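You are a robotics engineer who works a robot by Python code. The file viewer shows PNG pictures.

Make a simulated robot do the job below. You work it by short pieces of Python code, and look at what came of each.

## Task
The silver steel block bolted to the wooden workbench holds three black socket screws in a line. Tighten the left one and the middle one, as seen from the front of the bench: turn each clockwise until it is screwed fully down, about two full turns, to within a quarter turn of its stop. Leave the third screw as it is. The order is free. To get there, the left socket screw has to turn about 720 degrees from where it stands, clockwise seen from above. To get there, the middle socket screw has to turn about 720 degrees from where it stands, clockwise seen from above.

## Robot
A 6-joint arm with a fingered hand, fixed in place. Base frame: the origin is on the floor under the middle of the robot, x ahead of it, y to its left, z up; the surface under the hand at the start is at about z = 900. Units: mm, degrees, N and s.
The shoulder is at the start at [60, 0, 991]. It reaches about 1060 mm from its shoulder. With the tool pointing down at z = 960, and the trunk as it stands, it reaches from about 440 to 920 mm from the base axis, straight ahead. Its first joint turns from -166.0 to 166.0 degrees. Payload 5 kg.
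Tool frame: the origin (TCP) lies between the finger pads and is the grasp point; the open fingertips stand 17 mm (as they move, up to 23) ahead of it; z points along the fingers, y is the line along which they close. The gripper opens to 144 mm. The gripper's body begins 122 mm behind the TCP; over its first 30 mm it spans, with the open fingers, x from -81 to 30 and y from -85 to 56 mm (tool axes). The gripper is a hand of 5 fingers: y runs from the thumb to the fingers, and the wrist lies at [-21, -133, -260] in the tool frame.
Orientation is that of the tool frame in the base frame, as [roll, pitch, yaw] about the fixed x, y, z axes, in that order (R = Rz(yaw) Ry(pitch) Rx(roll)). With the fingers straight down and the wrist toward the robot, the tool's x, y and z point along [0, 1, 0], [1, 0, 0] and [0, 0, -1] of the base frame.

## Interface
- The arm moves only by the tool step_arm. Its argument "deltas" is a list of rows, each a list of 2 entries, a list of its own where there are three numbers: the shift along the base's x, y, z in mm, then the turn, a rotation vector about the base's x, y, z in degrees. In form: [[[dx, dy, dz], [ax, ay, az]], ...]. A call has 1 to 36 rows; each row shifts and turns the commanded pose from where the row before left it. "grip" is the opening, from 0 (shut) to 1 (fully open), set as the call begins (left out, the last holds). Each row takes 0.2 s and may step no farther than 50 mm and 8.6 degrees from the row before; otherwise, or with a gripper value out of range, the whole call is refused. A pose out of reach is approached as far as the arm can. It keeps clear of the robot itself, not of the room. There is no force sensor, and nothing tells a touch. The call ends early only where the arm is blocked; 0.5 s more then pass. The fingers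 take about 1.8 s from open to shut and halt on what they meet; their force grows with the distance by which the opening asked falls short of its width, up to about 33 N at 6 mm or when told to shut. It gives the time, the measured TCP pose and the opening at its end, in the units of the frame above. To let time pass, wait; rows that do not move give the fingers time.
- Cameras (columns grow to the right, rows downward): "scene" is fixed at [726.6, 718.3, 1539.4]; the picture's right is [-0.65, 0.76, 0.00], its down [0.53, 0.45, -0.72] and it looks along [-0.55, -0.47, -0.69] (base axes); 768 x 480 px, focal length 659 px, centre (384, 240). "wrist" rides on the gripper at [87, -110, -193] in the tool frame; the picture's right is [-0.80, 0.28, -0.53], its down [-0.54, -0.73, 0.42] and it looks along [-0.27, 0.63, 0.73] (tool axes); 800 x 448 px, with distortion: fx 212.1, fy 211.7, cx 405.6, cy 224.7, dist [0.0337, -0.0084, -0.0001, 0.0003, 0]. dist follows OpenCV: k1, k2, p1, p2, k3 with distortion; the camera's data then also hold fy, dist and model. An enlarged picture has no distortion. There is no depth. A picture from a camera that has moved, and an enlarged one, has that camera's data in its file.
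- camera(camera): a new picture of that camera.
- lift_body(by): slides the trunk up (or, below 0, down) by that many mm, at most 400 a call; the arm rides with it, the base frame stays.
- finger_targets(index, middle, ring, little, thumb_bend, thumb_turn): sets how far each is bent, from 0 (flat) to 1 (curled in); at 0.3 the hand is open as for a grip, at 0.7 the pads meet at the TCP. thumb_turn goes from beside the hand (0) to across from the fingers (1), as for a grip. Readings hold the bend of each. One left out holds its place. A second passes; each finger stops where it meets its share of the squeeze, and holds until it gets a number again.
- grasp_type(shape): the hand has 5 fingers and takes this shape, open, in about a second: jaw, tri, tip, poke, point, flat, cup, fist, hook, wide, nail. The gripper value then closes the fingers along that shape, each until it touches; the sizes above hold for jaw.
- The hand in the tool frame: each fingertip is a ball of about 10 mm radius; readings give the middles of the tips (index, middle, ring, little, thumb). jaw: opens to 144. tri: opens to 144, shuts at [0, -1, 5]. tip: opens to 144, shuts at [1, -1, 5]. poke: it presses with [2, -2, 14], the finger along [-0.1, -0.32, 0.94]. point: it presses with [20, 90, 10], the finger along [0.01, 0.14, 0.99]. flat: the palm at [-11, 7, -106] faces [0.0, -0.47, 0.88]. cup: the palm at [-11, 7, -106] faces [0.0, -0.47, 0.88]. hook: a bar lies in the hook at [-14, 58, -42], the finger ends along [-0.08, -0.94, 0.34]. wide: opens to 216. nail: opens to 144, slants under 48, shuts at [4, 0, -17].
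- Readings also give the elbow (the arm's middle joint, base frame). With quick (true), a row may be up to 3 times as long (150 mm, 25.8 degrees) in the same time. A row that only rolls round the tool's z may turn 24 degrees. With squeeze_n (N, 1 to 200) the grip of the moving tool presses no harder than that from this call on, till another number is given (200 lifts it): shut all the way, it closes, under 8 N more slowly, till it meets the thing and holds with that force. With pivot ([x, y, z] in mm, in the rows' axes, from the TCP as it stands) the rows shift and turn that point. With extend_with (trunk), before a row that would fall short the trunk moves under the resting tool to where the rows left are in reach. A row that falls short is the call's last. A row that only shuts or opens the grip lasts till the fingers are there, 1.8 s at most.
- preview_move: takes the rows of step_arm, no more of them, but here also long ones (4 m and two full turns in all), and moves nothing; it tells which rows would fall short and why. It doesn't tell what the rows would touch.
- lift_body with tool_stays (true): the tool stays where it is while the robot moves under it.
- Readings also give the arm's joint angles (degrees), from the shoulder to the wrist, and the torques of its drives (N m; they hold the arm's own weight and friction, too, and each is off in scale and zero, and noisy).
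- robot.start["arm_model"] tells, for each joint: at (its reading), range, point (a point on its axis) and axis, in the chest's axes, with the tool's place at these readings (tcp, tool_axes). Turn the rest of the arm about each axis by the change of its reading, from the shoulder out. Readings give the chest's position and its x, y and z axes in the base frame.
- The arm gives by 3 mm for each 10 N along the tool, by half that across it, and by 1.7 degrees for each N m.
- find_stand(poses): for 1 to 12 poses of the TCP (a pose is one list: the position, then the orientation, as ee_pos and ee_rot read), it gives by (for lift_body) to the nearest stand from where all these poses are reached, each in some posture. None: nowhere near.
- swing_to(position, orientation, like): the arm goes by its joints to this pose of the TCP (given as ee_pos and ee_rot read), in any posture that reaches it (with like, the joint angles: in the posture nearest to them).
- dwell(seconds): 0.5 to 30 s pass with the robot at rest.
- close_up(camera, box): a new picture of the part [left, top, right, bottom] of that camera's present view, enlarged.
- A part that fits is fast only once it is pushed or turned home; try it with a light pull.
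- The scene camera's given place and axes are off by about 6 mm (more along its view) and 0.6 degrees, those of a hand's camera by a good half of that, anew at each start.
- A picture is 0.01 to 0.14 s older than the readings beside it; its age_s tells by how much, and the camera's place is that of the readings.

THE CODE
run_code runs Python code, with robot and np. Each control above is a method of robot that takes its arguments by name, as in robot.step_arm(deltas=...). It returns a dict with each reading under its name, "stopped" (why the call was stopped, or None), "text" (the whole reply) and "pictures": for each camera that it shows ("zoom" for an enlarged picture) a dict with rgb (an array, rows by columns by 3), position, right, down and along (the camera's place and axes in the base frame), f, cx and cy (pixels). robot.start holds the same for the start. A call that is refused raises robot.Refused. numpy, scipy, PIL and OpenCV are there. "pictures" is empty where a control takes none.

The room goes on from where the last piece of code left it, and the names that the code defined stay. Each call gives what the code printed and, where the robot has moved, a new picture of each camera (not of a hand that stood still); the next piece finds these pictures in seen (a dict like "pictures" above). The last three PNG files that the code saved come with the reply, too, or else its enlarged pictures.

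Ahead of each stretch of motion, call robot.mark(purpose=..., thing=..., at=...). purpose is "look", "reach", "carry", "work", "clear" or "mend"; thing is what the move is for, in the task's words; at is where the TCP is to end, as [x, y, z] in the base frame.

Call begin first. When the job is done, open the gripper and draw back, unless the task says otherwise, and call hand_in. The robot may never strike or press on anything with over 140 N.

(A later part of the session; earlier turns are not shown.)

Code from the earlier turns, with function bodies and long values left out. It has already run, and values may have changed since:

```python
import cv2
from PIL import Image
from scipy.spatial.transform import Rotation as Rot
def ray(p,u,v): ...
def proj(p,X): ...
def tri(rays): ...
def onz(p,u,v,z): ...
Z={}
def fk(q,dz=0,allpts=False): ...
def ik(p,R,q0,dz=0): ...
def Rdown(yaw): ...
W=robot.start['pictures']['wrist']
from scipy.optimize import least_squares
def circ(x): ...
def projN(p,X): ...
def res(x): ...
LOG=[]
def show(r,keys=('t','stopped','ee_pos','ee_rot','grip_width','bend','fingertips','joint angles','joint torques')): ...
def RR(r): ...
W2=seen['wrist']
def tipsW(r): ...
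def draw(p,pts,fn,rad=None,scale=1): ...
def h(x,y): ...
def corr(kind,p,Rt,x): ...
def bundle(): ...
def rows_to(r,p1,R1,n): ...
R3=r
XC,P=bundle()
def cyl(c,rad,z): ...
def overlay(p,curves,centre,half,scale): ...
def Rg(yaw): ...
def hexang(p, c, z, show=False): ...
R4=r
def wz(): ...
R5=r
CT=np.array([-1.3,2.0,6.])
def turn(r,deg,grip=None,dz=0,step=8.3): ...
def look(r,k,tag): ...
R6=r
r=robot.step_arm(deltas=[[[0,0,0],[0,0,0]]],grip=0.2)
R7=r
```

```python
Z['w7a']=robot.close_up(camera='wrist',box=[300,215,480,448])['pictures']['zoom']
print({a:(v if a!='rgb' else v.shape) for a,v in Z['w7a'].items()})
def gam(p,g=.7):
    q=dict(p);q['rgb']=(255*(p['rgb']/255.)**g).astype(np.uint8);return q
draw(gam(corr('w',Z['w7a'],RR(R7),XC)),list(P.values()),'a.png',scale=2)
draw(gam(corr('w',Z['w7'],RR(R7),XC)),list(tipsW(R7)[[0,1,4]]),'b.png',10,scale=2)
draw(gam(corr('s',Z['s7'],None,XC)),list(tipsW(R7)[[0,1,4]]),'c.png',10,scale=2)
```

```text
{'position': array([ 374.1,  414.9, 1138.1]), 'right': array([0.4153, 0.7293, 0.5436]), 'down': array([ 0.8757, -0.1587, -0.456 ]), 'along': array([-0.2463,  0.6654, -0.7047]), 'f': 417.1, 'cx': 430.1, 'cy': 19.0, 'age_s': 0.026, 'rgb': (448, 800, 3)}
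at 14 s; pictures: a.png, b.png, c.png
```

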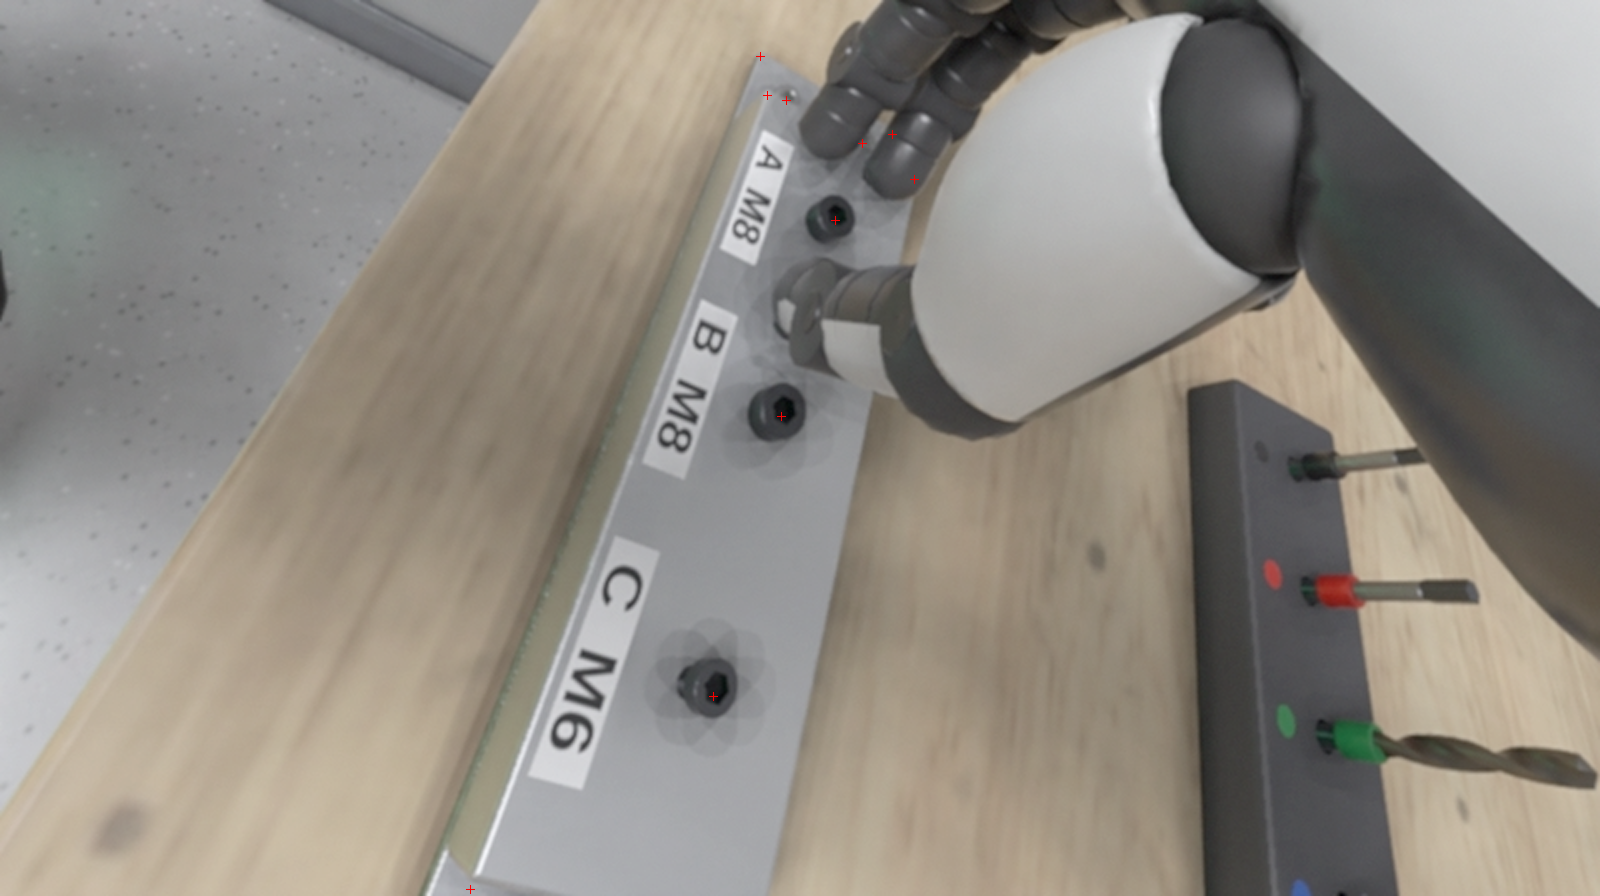

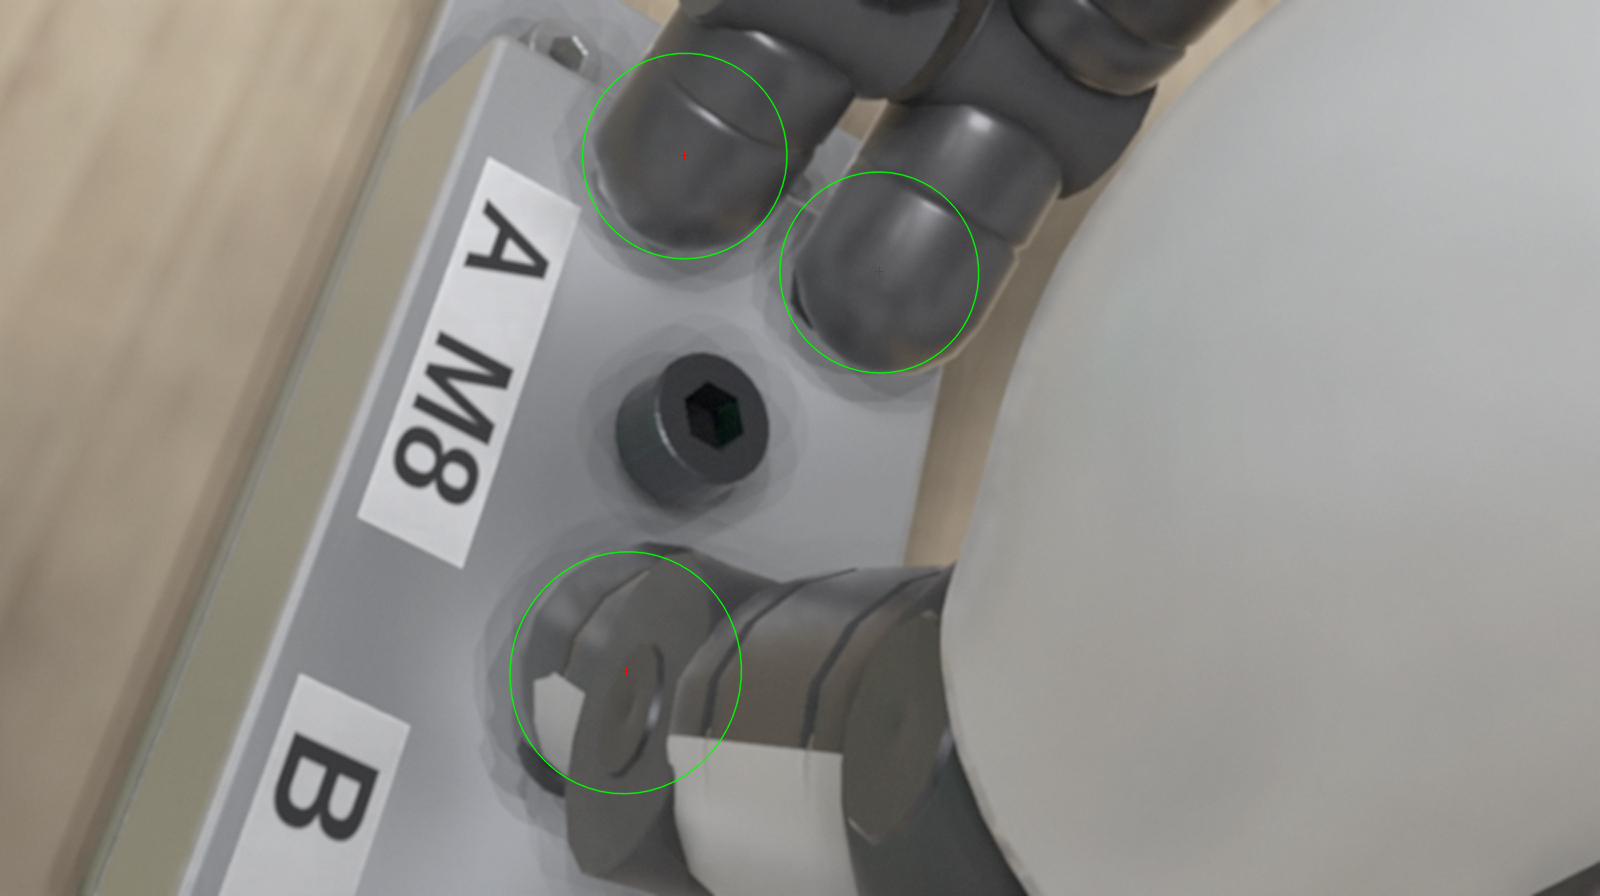

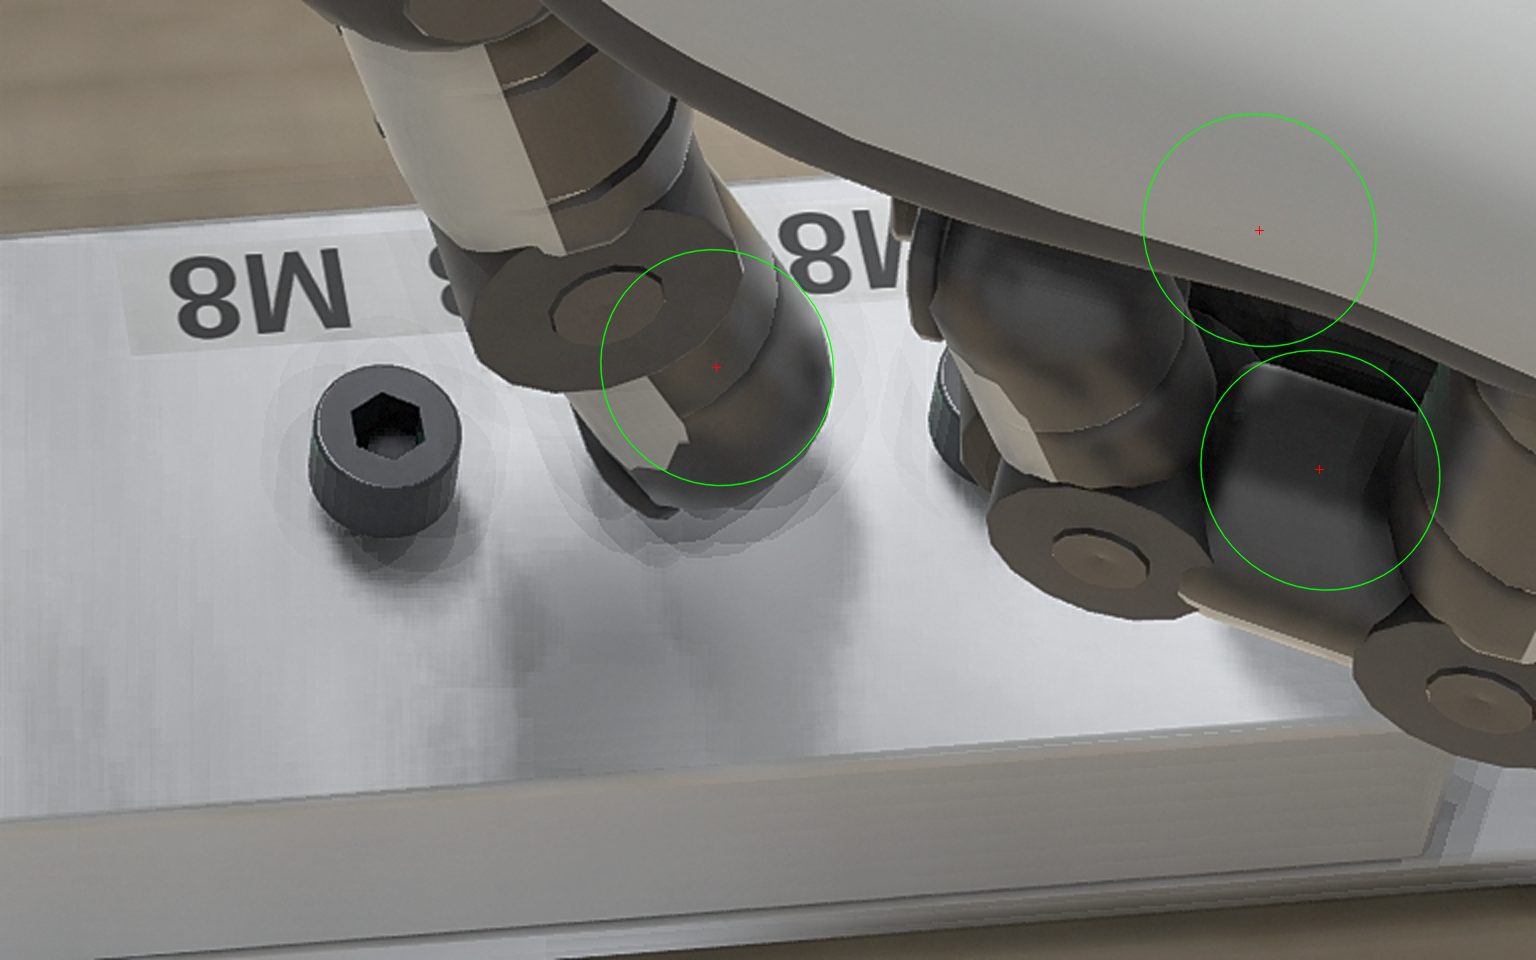

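```python
def pnp(p,Rt,obs,extra=()):
    q=corr('w',p,Rt,XC)
    def cam(e,q=q): return corr('s',q,None,np.r_[np.zeros(6),e])
    def f(e):
        r=[]
        for n,uv in obs.items(): r+=list(proj(cam(e),P[n])-uv)
        for p2,ob in extra:
            for n,uv in ob.items(): r+=list(proj(cam(e,corr('w',p2,Rt,XC)),P[n])-uv)
        return np.r_[r,e[:3]/1.5,e[3:]/.15]
    o=least_squares(f,np.zeros(6));print('pnp',o.x.round(2),np.round(o.fun,1));return o.x
e=pnp(Z['w7'],RR(R7),{'A':h(715,415),'tl':h(498,36),'b1':h(568,50)},[(Z['w7a'],{'B':h(785,409),'C':h(716,686),'tr':h(477,876),'f1':h(760,54)})])
wc=corr('s',corr('w',Z['w7'],RR(R7),XC),None,np.r_[np.zeros(6),e]);sc7=corr('s',Z['s7'],None,XC)
print('thumb ball',tri([ray(wc,*h(640,668)),ray(sc7,*h(708,385))]))
th=tri([ray(wc,*h(640,668)),ray(sc7,*h(708,385))])[0]
print('by readings',tipsW(R7)[[0,1,4]].round(1))
```

```text
pnp [ 0.98 -0.8  -0.07 -0.12  0.02 -0.07] [-1.4 -0.1  3.5 -0.6 -2.4  0.8 -0.4  0.2  0.8  0.3 -0.3  0.1  0.8 -0.8  0.7 -0.5 -0.  -0.8  0.1 -0.5]
thumb ball (array([375.66913681, 541.79007478, 942.54453774]), [np.float64(0.11505721606363958), np.float64(0.11505721606352817)])
by readings [[332.4 570.1 944.2]
 [349.6 586.9 943.9]
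 [374.2 541.5 943.2]]
at 14 s; pictures: none, as the robot has not moved
```

```python
TILT=1.0
def axis_move(r,yaw,target,n,grip=None,extra=(),**kw):
    R1=Rg(yaw);rv=np.degrees(Rot.from_matrix(R1@RR(r).T).as_rotvec())
    c=np.array(r['ee_pos'])+RR(r)@CT
    d=np.array(target)-c
    rows=[[list(d/n),list(rv/n)]]*n+list(extra)
    if grip is not None: kw['grip']=grip
    return robot.step_arm(deltas=rows,pivot=[float(v) for v in RR(r)@CT],**kw)
c=np.array(R7['ee_pos'])+RR(R7)@CT
r=axis_move(R7,263,c+[0.0,-0.6,-1.0],5,extra=[[[0,0,-4.0],[0,0,0]]]);show(r);R8=r
print(tipsW(r)[[0,1,4]].round(1))
ZERO=[[0,0,0],[0,0,0]]
r=robot.step_arm(deltas=[ZERO],grip=0.0,squeeze_n=15);show(r);look(r,'A','9');R9=r
```

```text
t 15.5
stopped None
ee_pos [361.6, 559.7, 948.8]
ee_rot [179.5, 0.1, -97.2]
grip_width 28.7
bend [0.62, 0.62, 0.95, 0.96, 0.62, 1.0]
fingertips [[12.3, 24.4, 5.8], [-11.7, 25.2, 6.0], [-35.1, -9.5, -79.3], [-51.7, -12.4, -87.2], [-0.6, -25.7, 4.4]]
joint angles [-52.1, 52.3, 0.0, 50.9, -8.7, 119.5, -163.3]
joint torques [-0.62, -26.22, -0.24, -10.83, 0.8, 0.6, -0.27]
[[335.8 550.6 943.2]
 [338.  574.5 943. ]
 [387.1 557.1 944.2]]
t 17.6
stopped None
ee_pos [362.0, 559.3, 946.5]
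ee_rot [179.3, 0.0, -97.2]
grip_width 3.4
bend [0.7, 0.7, 0.97, 0.99, 0.71, 1.0]
fingertips [[11.4, 9.3, 4.6], [-12.1, 11.0, 4.6], [-34.8, -10.6, -82.7], [-51.6, -10.5, -92.5], [0.6, -8.1, 3.7]]
joint angles [-52.0, 52.5, 0.0, 50.7, -8.8, 119.8, -163.6]
joint torques [-1.01, -27.01, 0.9, -11.65, 1.39, 1.58, -0.11]
hex wrist (np.float32(2.1456265), np.float64(35.0), array([-1.5,  1.6])) scene (np.float32(12.734975), np.float64(44.0), array([0. , 0.1]))
axis [360.1 560.8 940.5] tips z [942.  942.  942.7]
at 18 s; pictures: scene, wrist, a.png
```

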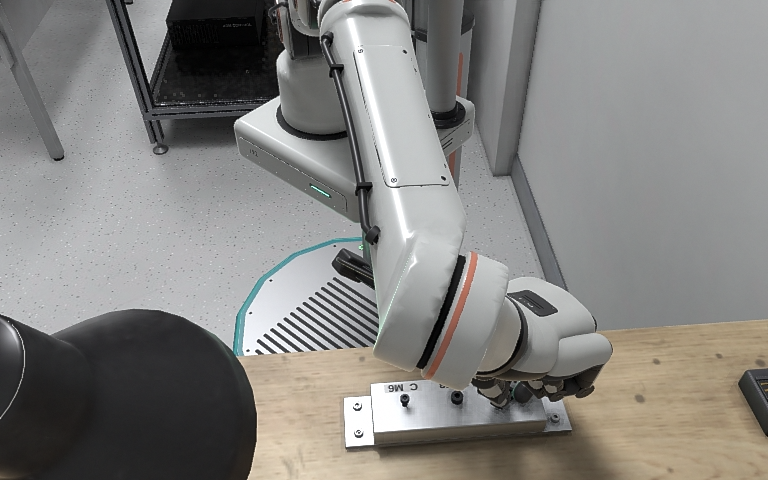

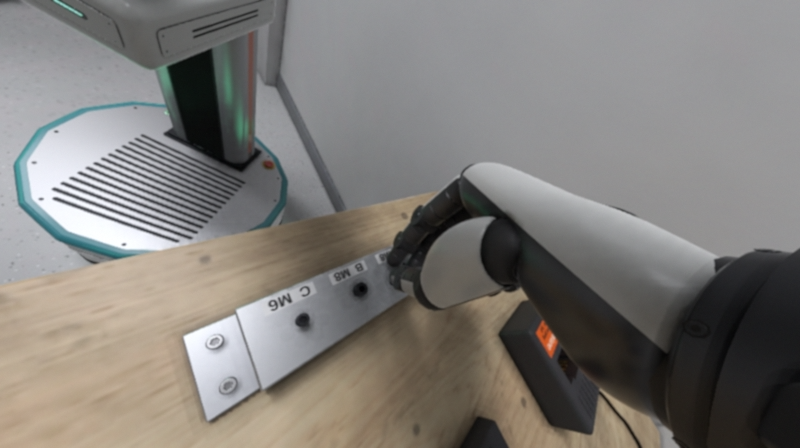

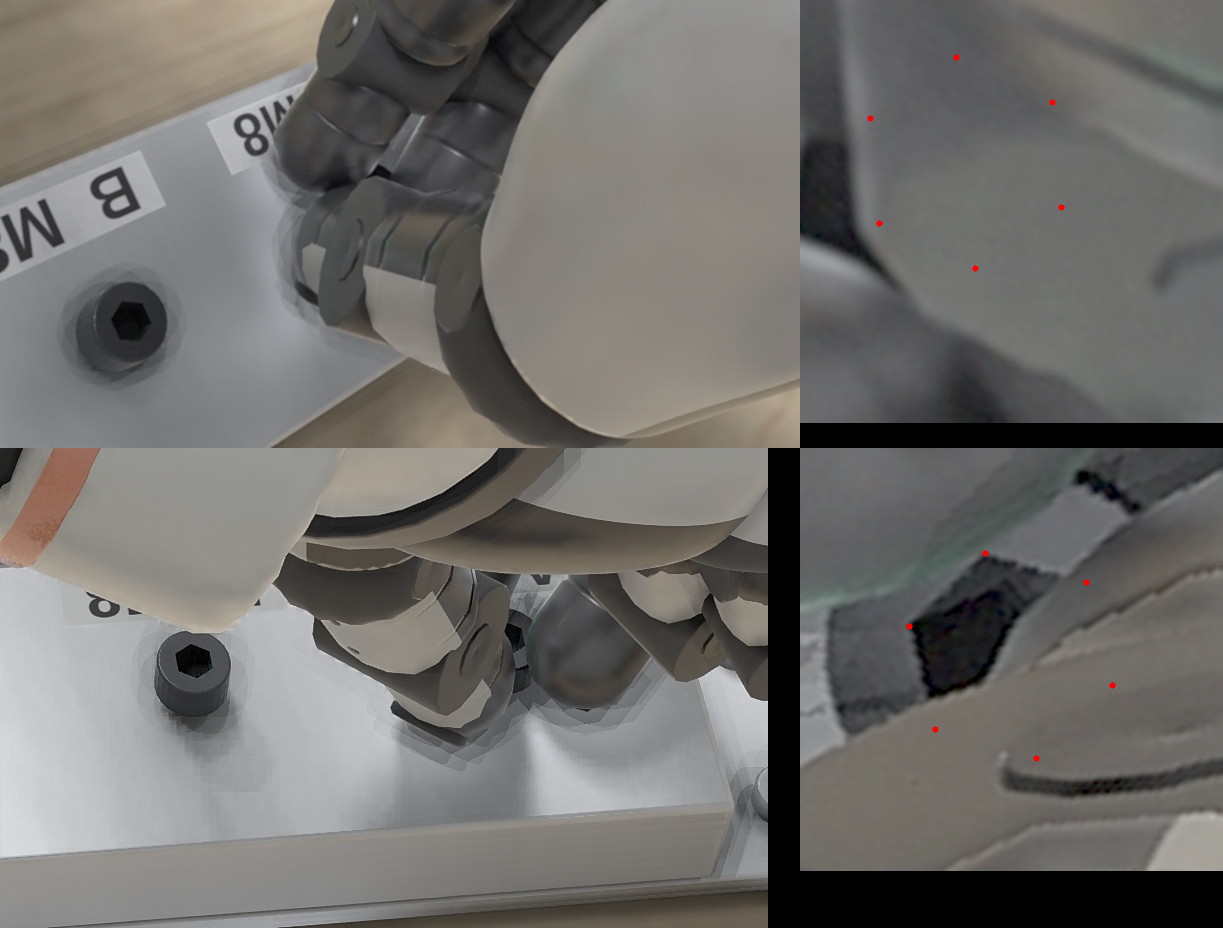

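```python
CT=np.array([-0.6,2.5,6.])
robot.mark(purpose='work',thing='left socket screw',at=[357,563,946])
r=turn(r,-25);show(r);look(r,'A','10');R10=r
```

```text
t 18.8
stopped None
ee_pos [361.3, 558.9, 945.7]
ee_rot [179.2, 0.1, -122.0]
grip_width 3.2
bend [0.71, 0.7, 1.0, 1.0, 0.71, 1.0]
fingertips [[11.6, 5.1, 2.5], [-12.1, 11.0, 4.6], [-35.5, -6.5, -92.4], [-52.4, -8.0, -100.7], [-1.6, -6.9, 3.6]]
joint angles [-49.5, 41.3, 0.0, 69.9, 10.3, 93.4, -137.9]
joint torques [-1.22, -26.27, 0.72, -11.61, 1.64, 1.1, -0.01]
hex wrist (np.float32(1.706596), np.float64(33.0), array([-2. ,  1.9])) scene (np.float32(13.589133), np.float64(46.0), array([-1.9,  2. ]))
axis [359.4 560.8 939.7] tips z [943.3 941.3 942. ]
at 19 s; pictures: scene, wrist, a.png
```

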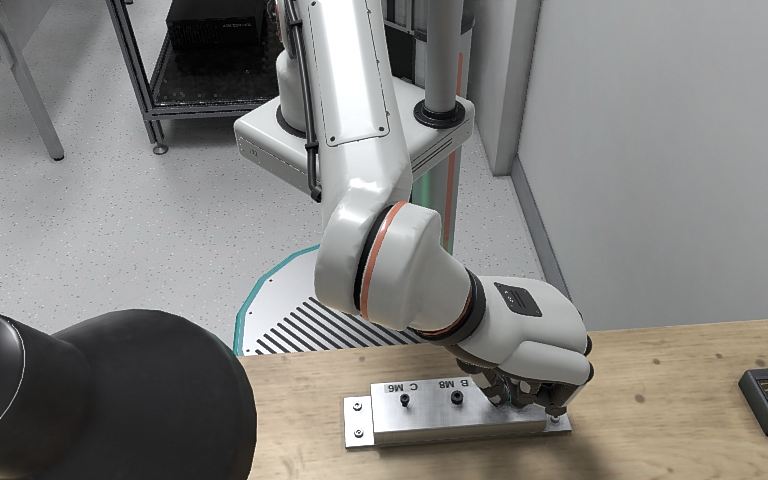

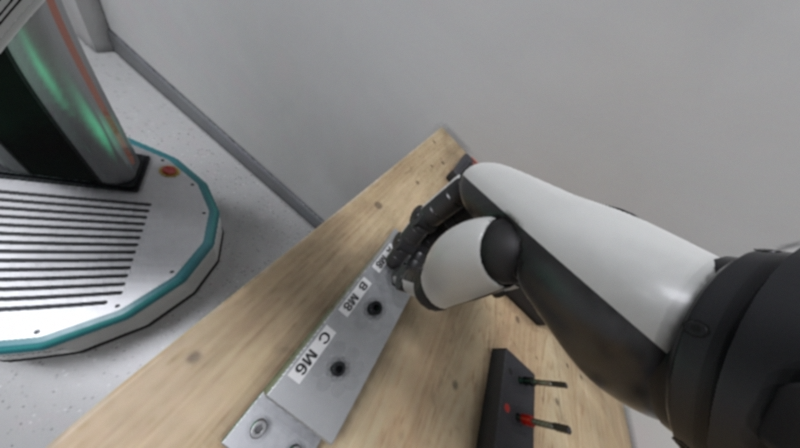

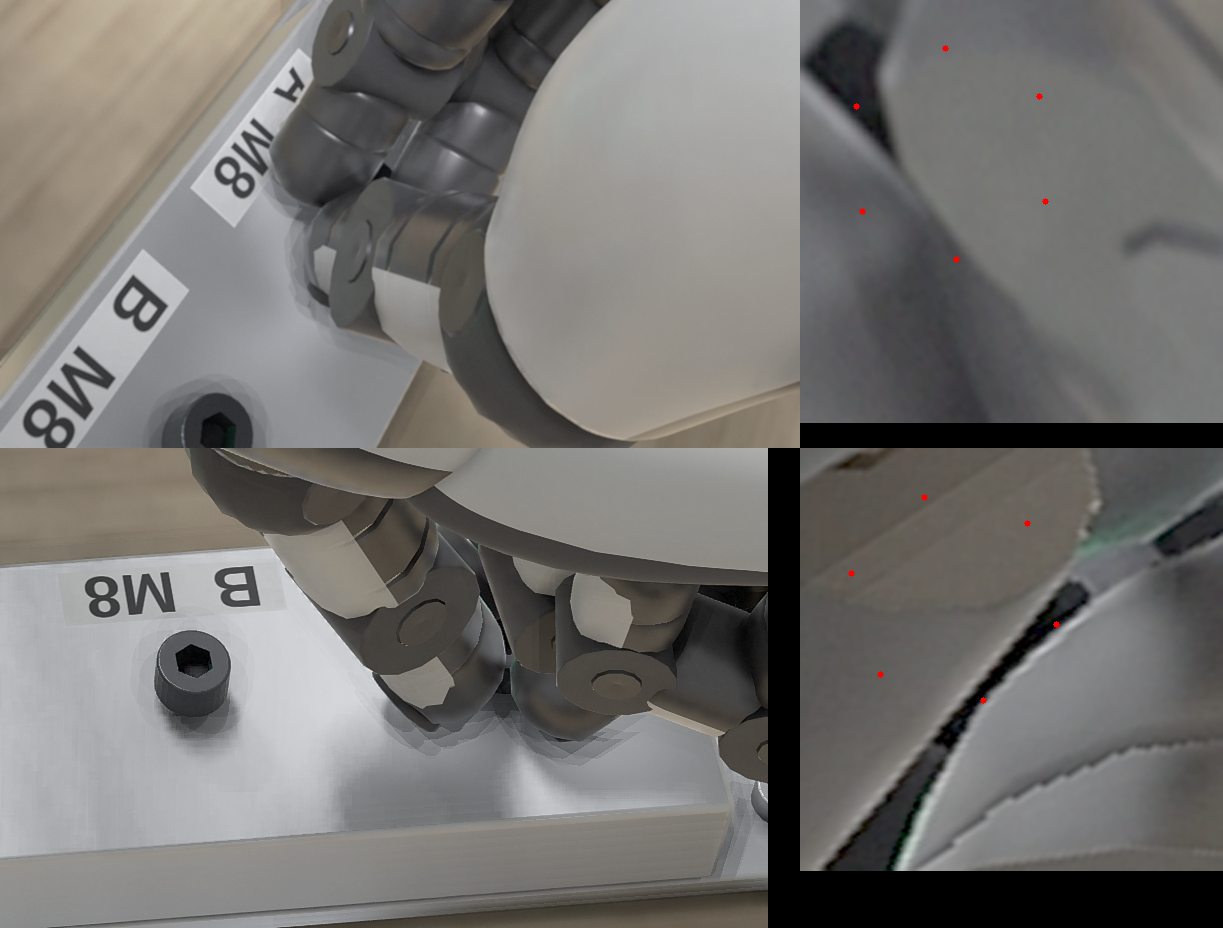

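```python
def crop(p,c,half,scale,g=.5):
    x0,y0=int(c[0]-half),int(c[1]-half)
    im=cv2.resize(p['rgb'][y0:y0+2*half,x0:x0+2*half],None,fx=scale,fy=scale,interpolation=cv2.INTER_CUBIC)
    return (255*(im/255.)**g).astype(np.uint8)
acc=[robot.close_up(camera='scene',box=[425,360,553,440])['pictures']['zoom']['rgb'].astype(float) for i in range(4)]
s10=dict(Z['s10']);s10['rgb']=np.mean(acc,0).astype(np.uint8)
Image.fromarray(np.hstack([crop(p,(505,200),55,5) for p in (Z['sAB'],Z['s9'],s10)])).save('a.png')
for rr in (R3,R4,R5,R6,R7,R8,R9,R10): print(rr['t'],rr['ee_pos'],rr['joint torques'],rr['grip_width'],np.array(rr['fingertips'])[[0,1,4]].tolist())
```

```text
8.9 [359.2, 560.8, 970.8] [2.04, -34.02, -0.07, -15.2, 1.45, 1.75, 0.08] 31.1 [[11.7, 25.9, 6.4], [-13.6, 26.4, 5.8], [0.4, -27.3, 4.0]]
10.0 [360.6, 559.9, 949.9] [0.58, -30.6, 1.13, -13.25, 0.9, 1.22, 0.09] 31.5 [[11.7, 25.9, 6.4], [-13.6, 26.4, 5.8], [0.4, -27.3, 4.0]]
11.3 [361.3, 561.7, 947.7] [0.36, -31.56, 1.24, -12.86, 0.99, 1.42, -0.04] 1.6 [[12.7, 9.0, 6.9], [-13.1, 12.8, 5.2], [0.6, -16.3, 4.9]]
12.8 [358.6, 559.8, 950.7] [0.77, -26.24, 0.64, -13.73, 1.42, -0.2, -0.24] 0.0 [[10.4, 3.2, 4.3], [-13.3, 5.9, 2.1], [-1.1, -0.7, 0.9]]
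13.9 [358.1, 560.2, 948.8] [1.19, -28.81, 0.6, -14.5, 0.9, 0.64, 0.11] 28.7 [[12.3, 24.4, 5.8], [-11.7, 25.2, 6.0], [0.7, -24.9, 4.5]]
15.5 [361.6, 559.7, 948.8] [-0.62, -26.22, -0.24, -10.83, 0.8, 0.6, -0.27] 28.7 [[12.3, 24.4, 5.8], [-11.7, 25.2, 6.0], [-0.6, -25.7, 4.4]]
17.6 [362.0, 559.3, 946.5] [-1.01, -27.01, 0.9, -11.65, 1.39, 1.58, -0.11] 3.4 [[11.4, 9.3, 4.6], [-12.1, 11.0, 4.6], [0.6, -8.1, 3.7]]
18.8 [361.3, 558.9, 945.7] [-1.22, -26.27, 0.72, -11.61, 1.64, 1.1, -0.01] 3.2 [[11.6, 5.1, 2.5], [-12.1, 11.0, 4.6], [-1.6, -6.9, 3.6]]
at 19 s; pictures: a.png
```

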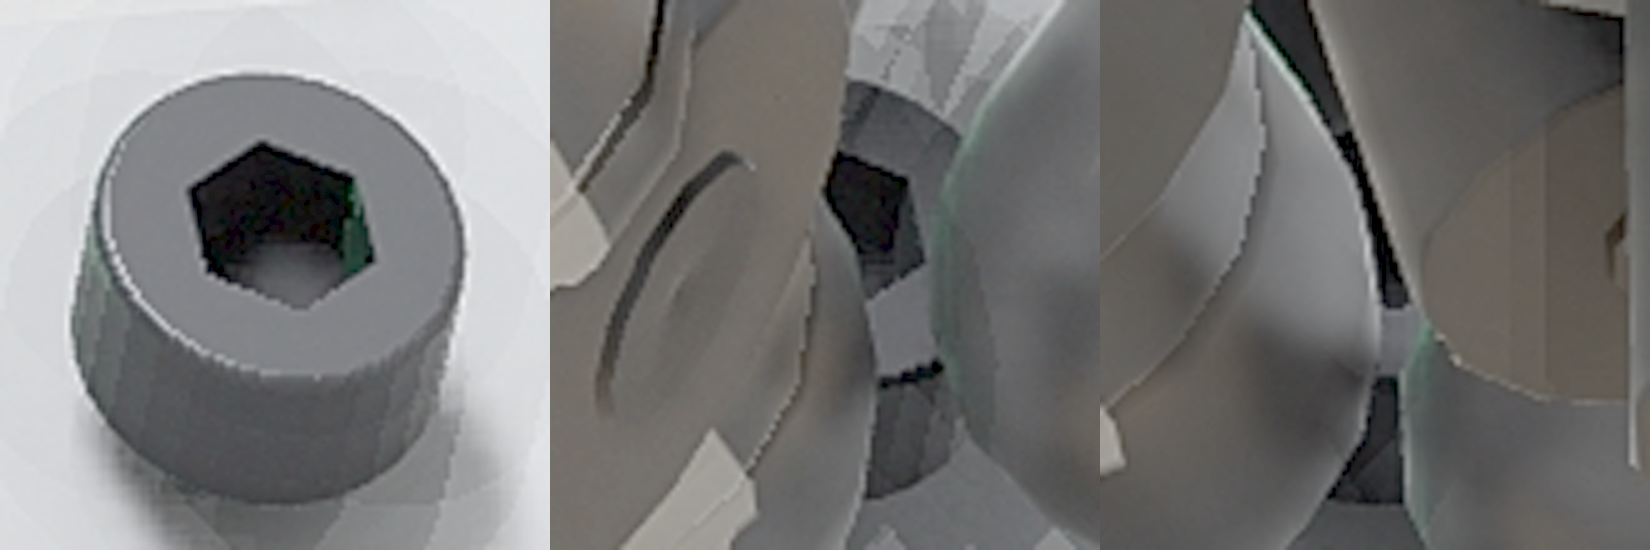

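```python
Z['w10a']=robot.close_up(camera='wrist',box=[220,200,480,448])['pictures']['zoom']
draw(gam(corr('w',Z['w10a'],RR(R10),XC)),list(P.values()),'a.png',scale=2)
draw(gam(corr('s',s10,None,XC)),list(tipsW(R10)[[0,1,4]]),'b.png',10,scale=2)
draw(gam(corr('w',Z['w10'],RR(R10),XC)),list(tipsW(R10)[[0,1,4]]),'c.png',10,scale=2)
```

```text
at 19 s; pictures: a.png, b.png, c.png
```

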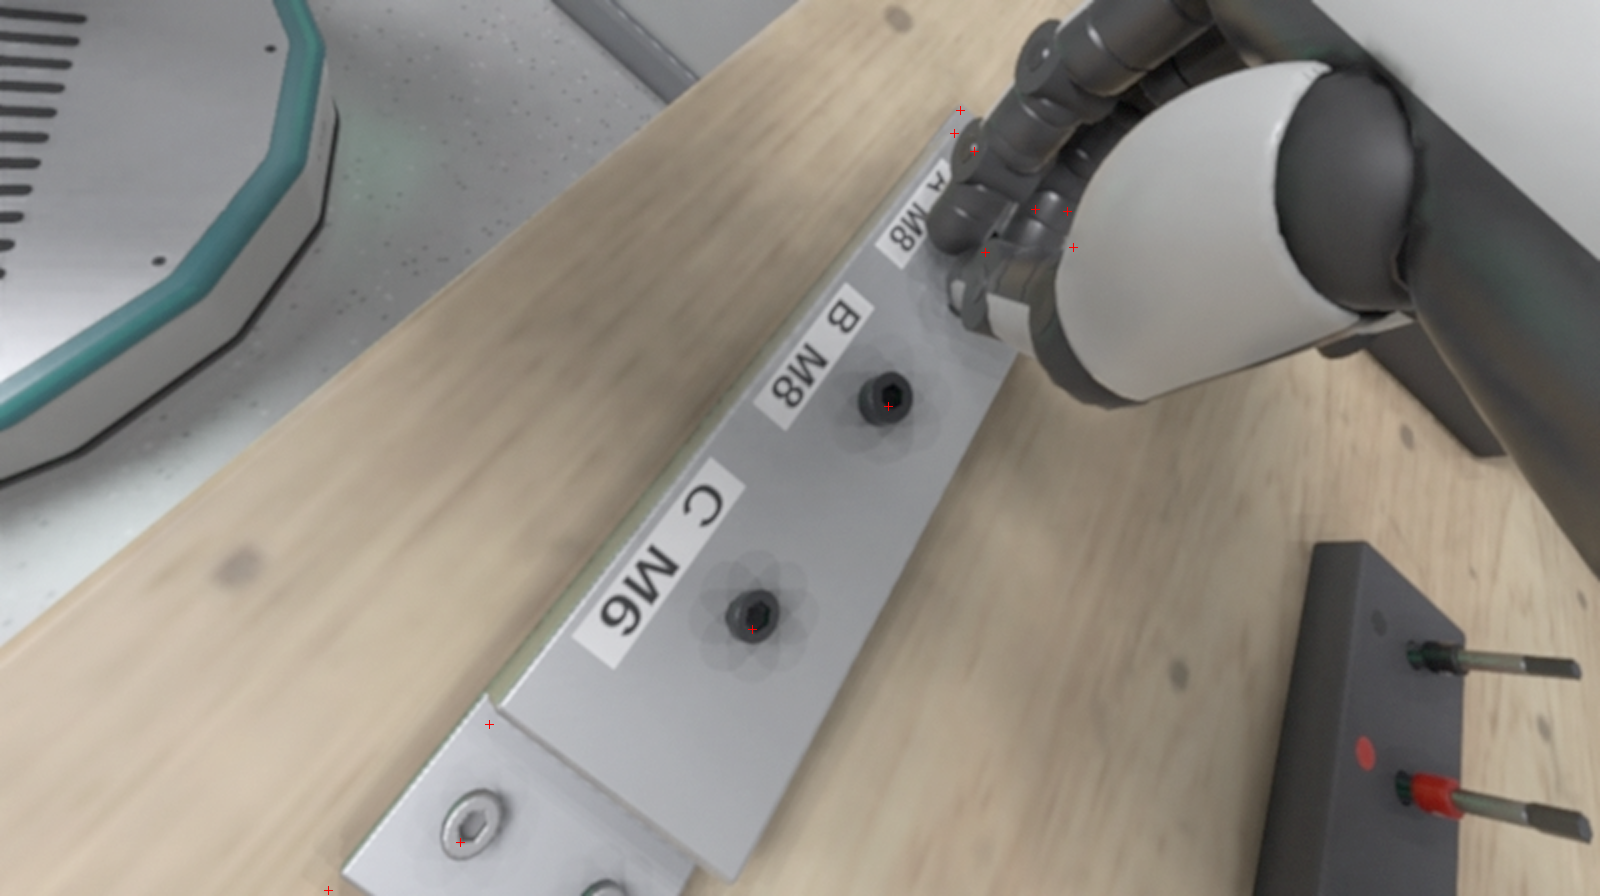

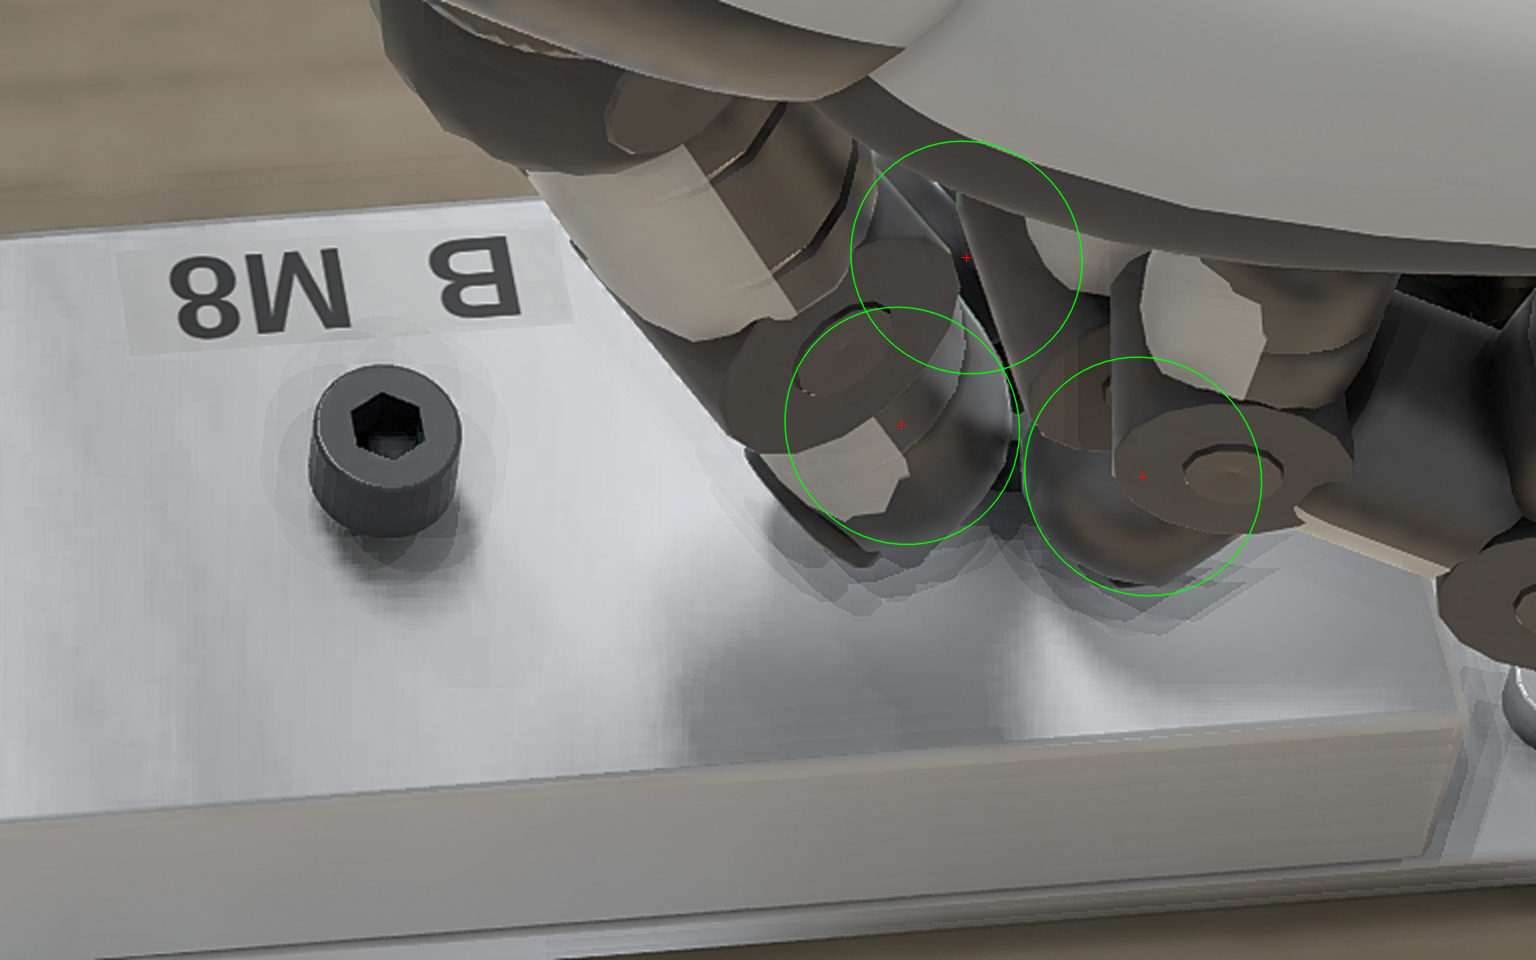

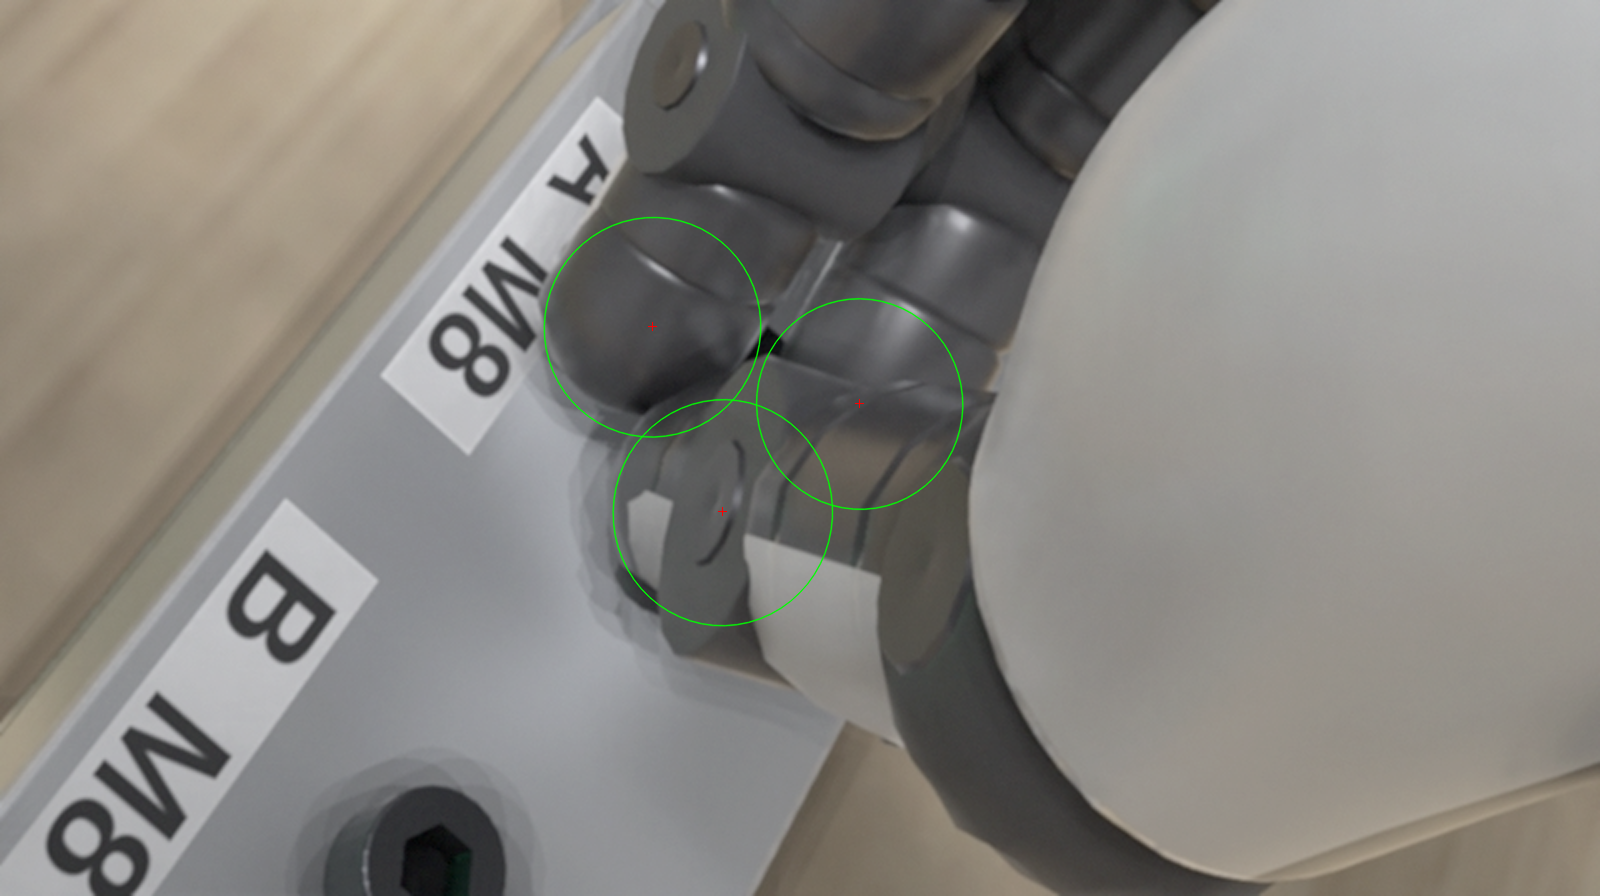

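```python
def ortho(p,c,half,res,z):
    g=np.arange(-half,half,res);X,Y=np.meshgrid(g,-g)
    Q=np.c_[c[0]+X.ravel(),c[1]+Y.ravel(),np.full(X.size,z)]
    d=Q-p['position'];dz=d@p['along'];rr=np.hypot(d@p['right'],d@p['down'])/np.maximum(dz,1e-6)
    U=projN(p,Q).astype(np.float32);U[(dz<=0)|(rr>2.3)]=-10
    return cv2.remap(p['rgb'],U[:,0].reshape(X.shape),U[:,1].reshape(X.shape),cv2.INTER_LINEAR)
def shift(a,b,box):
    x0,y0,x1,y1=box;A=cv2.cvtColor(a,cv2.COLOR_RGB2GRAY).astype(np.float32);B=cv2.cvtColor(b,cv2.COLOR_RGB2GRAY).astype(np.float32)
    m=cv2.matchTemplate(B,A[y0:y1,x0:x1],cv2.TM_CCOEFF_NORMED);y,x=np.unravel_index(m.argmax(),m.shape)
    sx=.5*(m[y,x-1]-m[y,x+1])/(m[y,x-1]-2*m[y,x]+m[y,x+1]);sy=.5*(m[y-1,x]-m[y+1,x])/(m[y-1,x]-2*m[y,x]+m[y+1,x])
    return np.round([x+sx-x0,y+sy-y0,m.max()],2)
print('w6->w7 label A',shift(Z['w6']['rgb'],Z['w7']['rgb'],(175,170,250,285)),'label B',shift(Z['w6']['rgb'],Z['w7']['rgb'],(120,335,205,430)))
print('w4->w5 B',shift(Z['w4']['rgb'],Z['w5']['rgb'],(60,280,175,400)),'w4->w9 B',shift(Z['w4']['rgb'],Z['w9']['rgb'],(60,280,175,400)))
ims=[ortho(p,(600,550),650,2,900) for p in (W,W2,seen['wrist'])]
Image.fromarray(np.hstack(ims)).save('a.png')
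```

```text
w6->w7 label A [ 1.7  -1.63  0.98] label B [1.   0.05 0.98]
w4->w5 B [-6.37 -0.12  1.  ] w4->w9 B [  7.01 -10.11   0.99]
at 19 s; pictures: a.png
```

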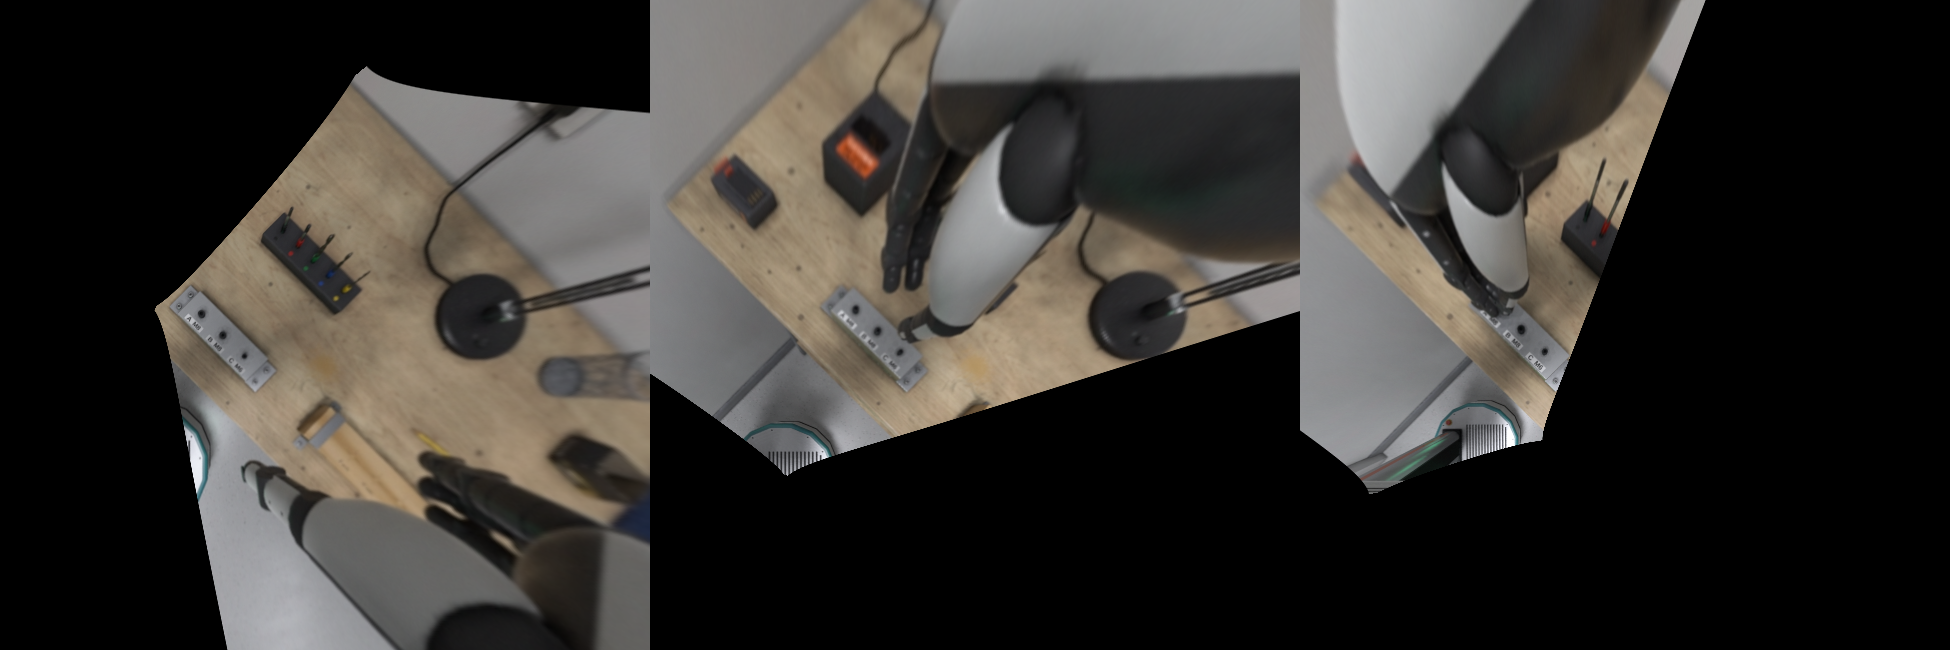

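```python
robot.mark(purpose='mend',thing='left socket screw',at=[361,559,960])
def brief(r):
    LOG.append(r);print(r['t'],r['stopped'],r['ee_pos'],r['ee_rot'],'w',r['grip_width'],'tq',r['joint torques'],'\n    tips',np.array(r['fingertips'])[[0,1,4]].tolist(),'ring',r['fingertips'][2],r['bend'])
def sz(): return robot.close_up(camera='scene',box=[425,360,553,440])['pictures']['zoom']
pr=[(R10,Z['w10'],s10)]
for dz in (4,4):
    r=robot.step_arm(deltas=[[[0,0,dz],[0,0,0]],ZERO]);brief(r);pr.append((r,wz(),sz()))
    print('   label shift',shift(pr[-2][1]['rgb'],pr[-1][1]['rgb'],(105,250,190,340)))
Image.fromarray(np.vstack([np.hstack([gam(p[1])['rgb'][:,150:550] for p in pr]),np.hstack([gam(p[2])['rgb'][:400,300:700] for p in pr])])).save('a.png')
```

```text
19.8 None [360.4, 557.7, 946.3] [179.3, 0.3, -121.8] w 2.7 tq [-1.48, -29.08, 1.16, -13.29, 1.98, 1.87, 0.26] 
    tips [[11.3, 6.2, 3.2], [-13.0, 11.7, 4.9], [-1.6, -6.9, 3.6]] ring [-37.0, -6.4, -92.7] [0.71, 0.69, 1.0, 1.0, 0.71, 1.0]
   label shift [-3.22  2.68  1.  ]
20.6 None [359.5, 558.5, 950.6] [179.3, 0.3, -121.8] w 3.3 tq [-0.82, -31.27, 0.35, -13.91, 1.72, 2.07, 0.31] 
    tips [[12.5, 8.9, 5.0], [-13.7, 11.6, 4.0], [-0.5, -9.1, 4.5]] ring [-34.1, -8.5, -85.3] [0.7, 0.7, 0.98, 0.99, 0.71, 1.0]
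   label shift [-6.97 10.89  1.  ]
at 21 s; pictures: scene, wrist, a.png
```

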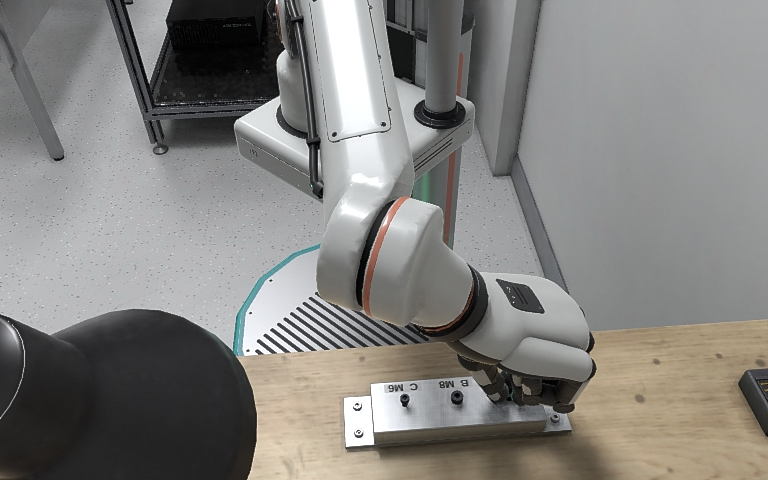

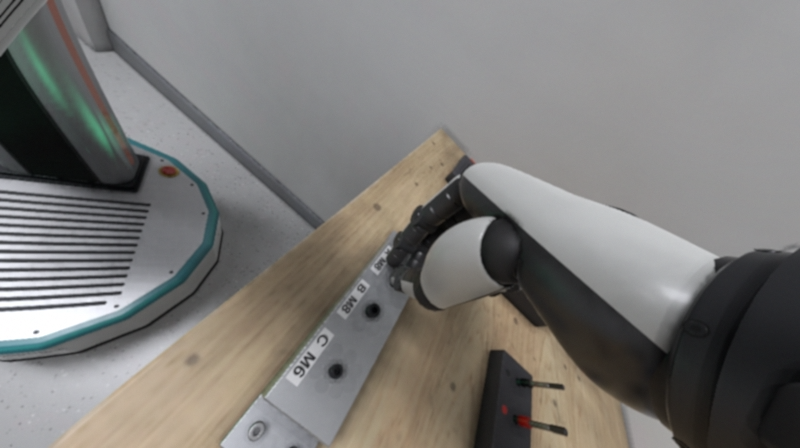

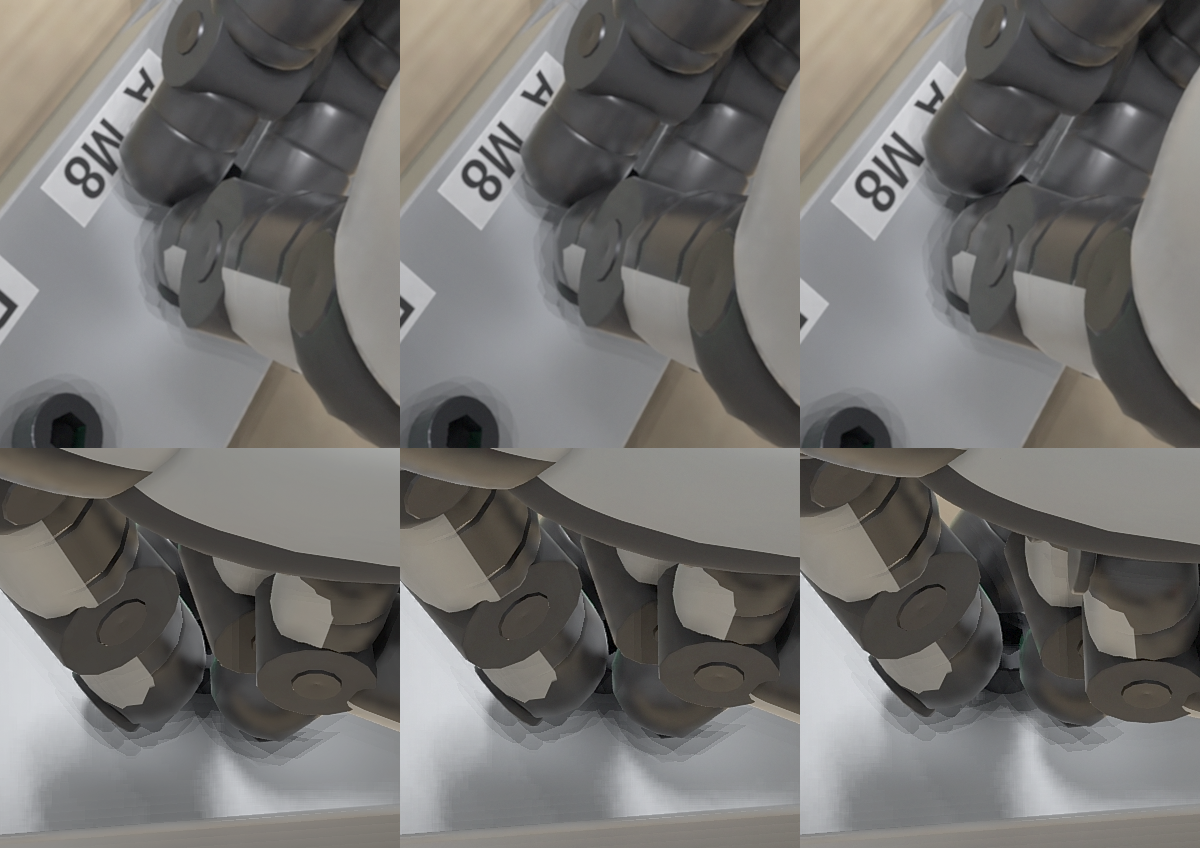

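```python
r=robot.dwell(seconds=1.5);brief(r);pr.append((r,wz(),sz()))
print('   label shift',shift(pr[-2][1]['rgb'],pr[-1][1]['rgb'],(105,250,190,340)))
Image.fromarray(np.vstack([np.hstack([gam(p[1])['rgb'][:,150:550] for p in pr[-2:]]),np.hstack([gam(p[2])['rgb'][:400,300:700] for p in pr[-2:]])])).resize((1200,1272)).save('a.png')
```

```text
22.1 None [359.3, 558.4, 950.7] [179.3, 0.3, -121.8] w 2.3 tq [-0.9, -31.22, 0.81, -14.92, 1.57, 1.91, 0.23] 
    tips [[12.5, 8.9, 5.0], [-12.6, 11.7, 4.7], [-0.5, -9.1, 4.5]] ring [-34.1, -8.5, -85.3] [0.7, 0.7, 0.98, 0.99, 0.71, 1.0]
   label shift [0.28 1.44 0.99]
at 22 s; pictures: scene, wrist, a.png
```

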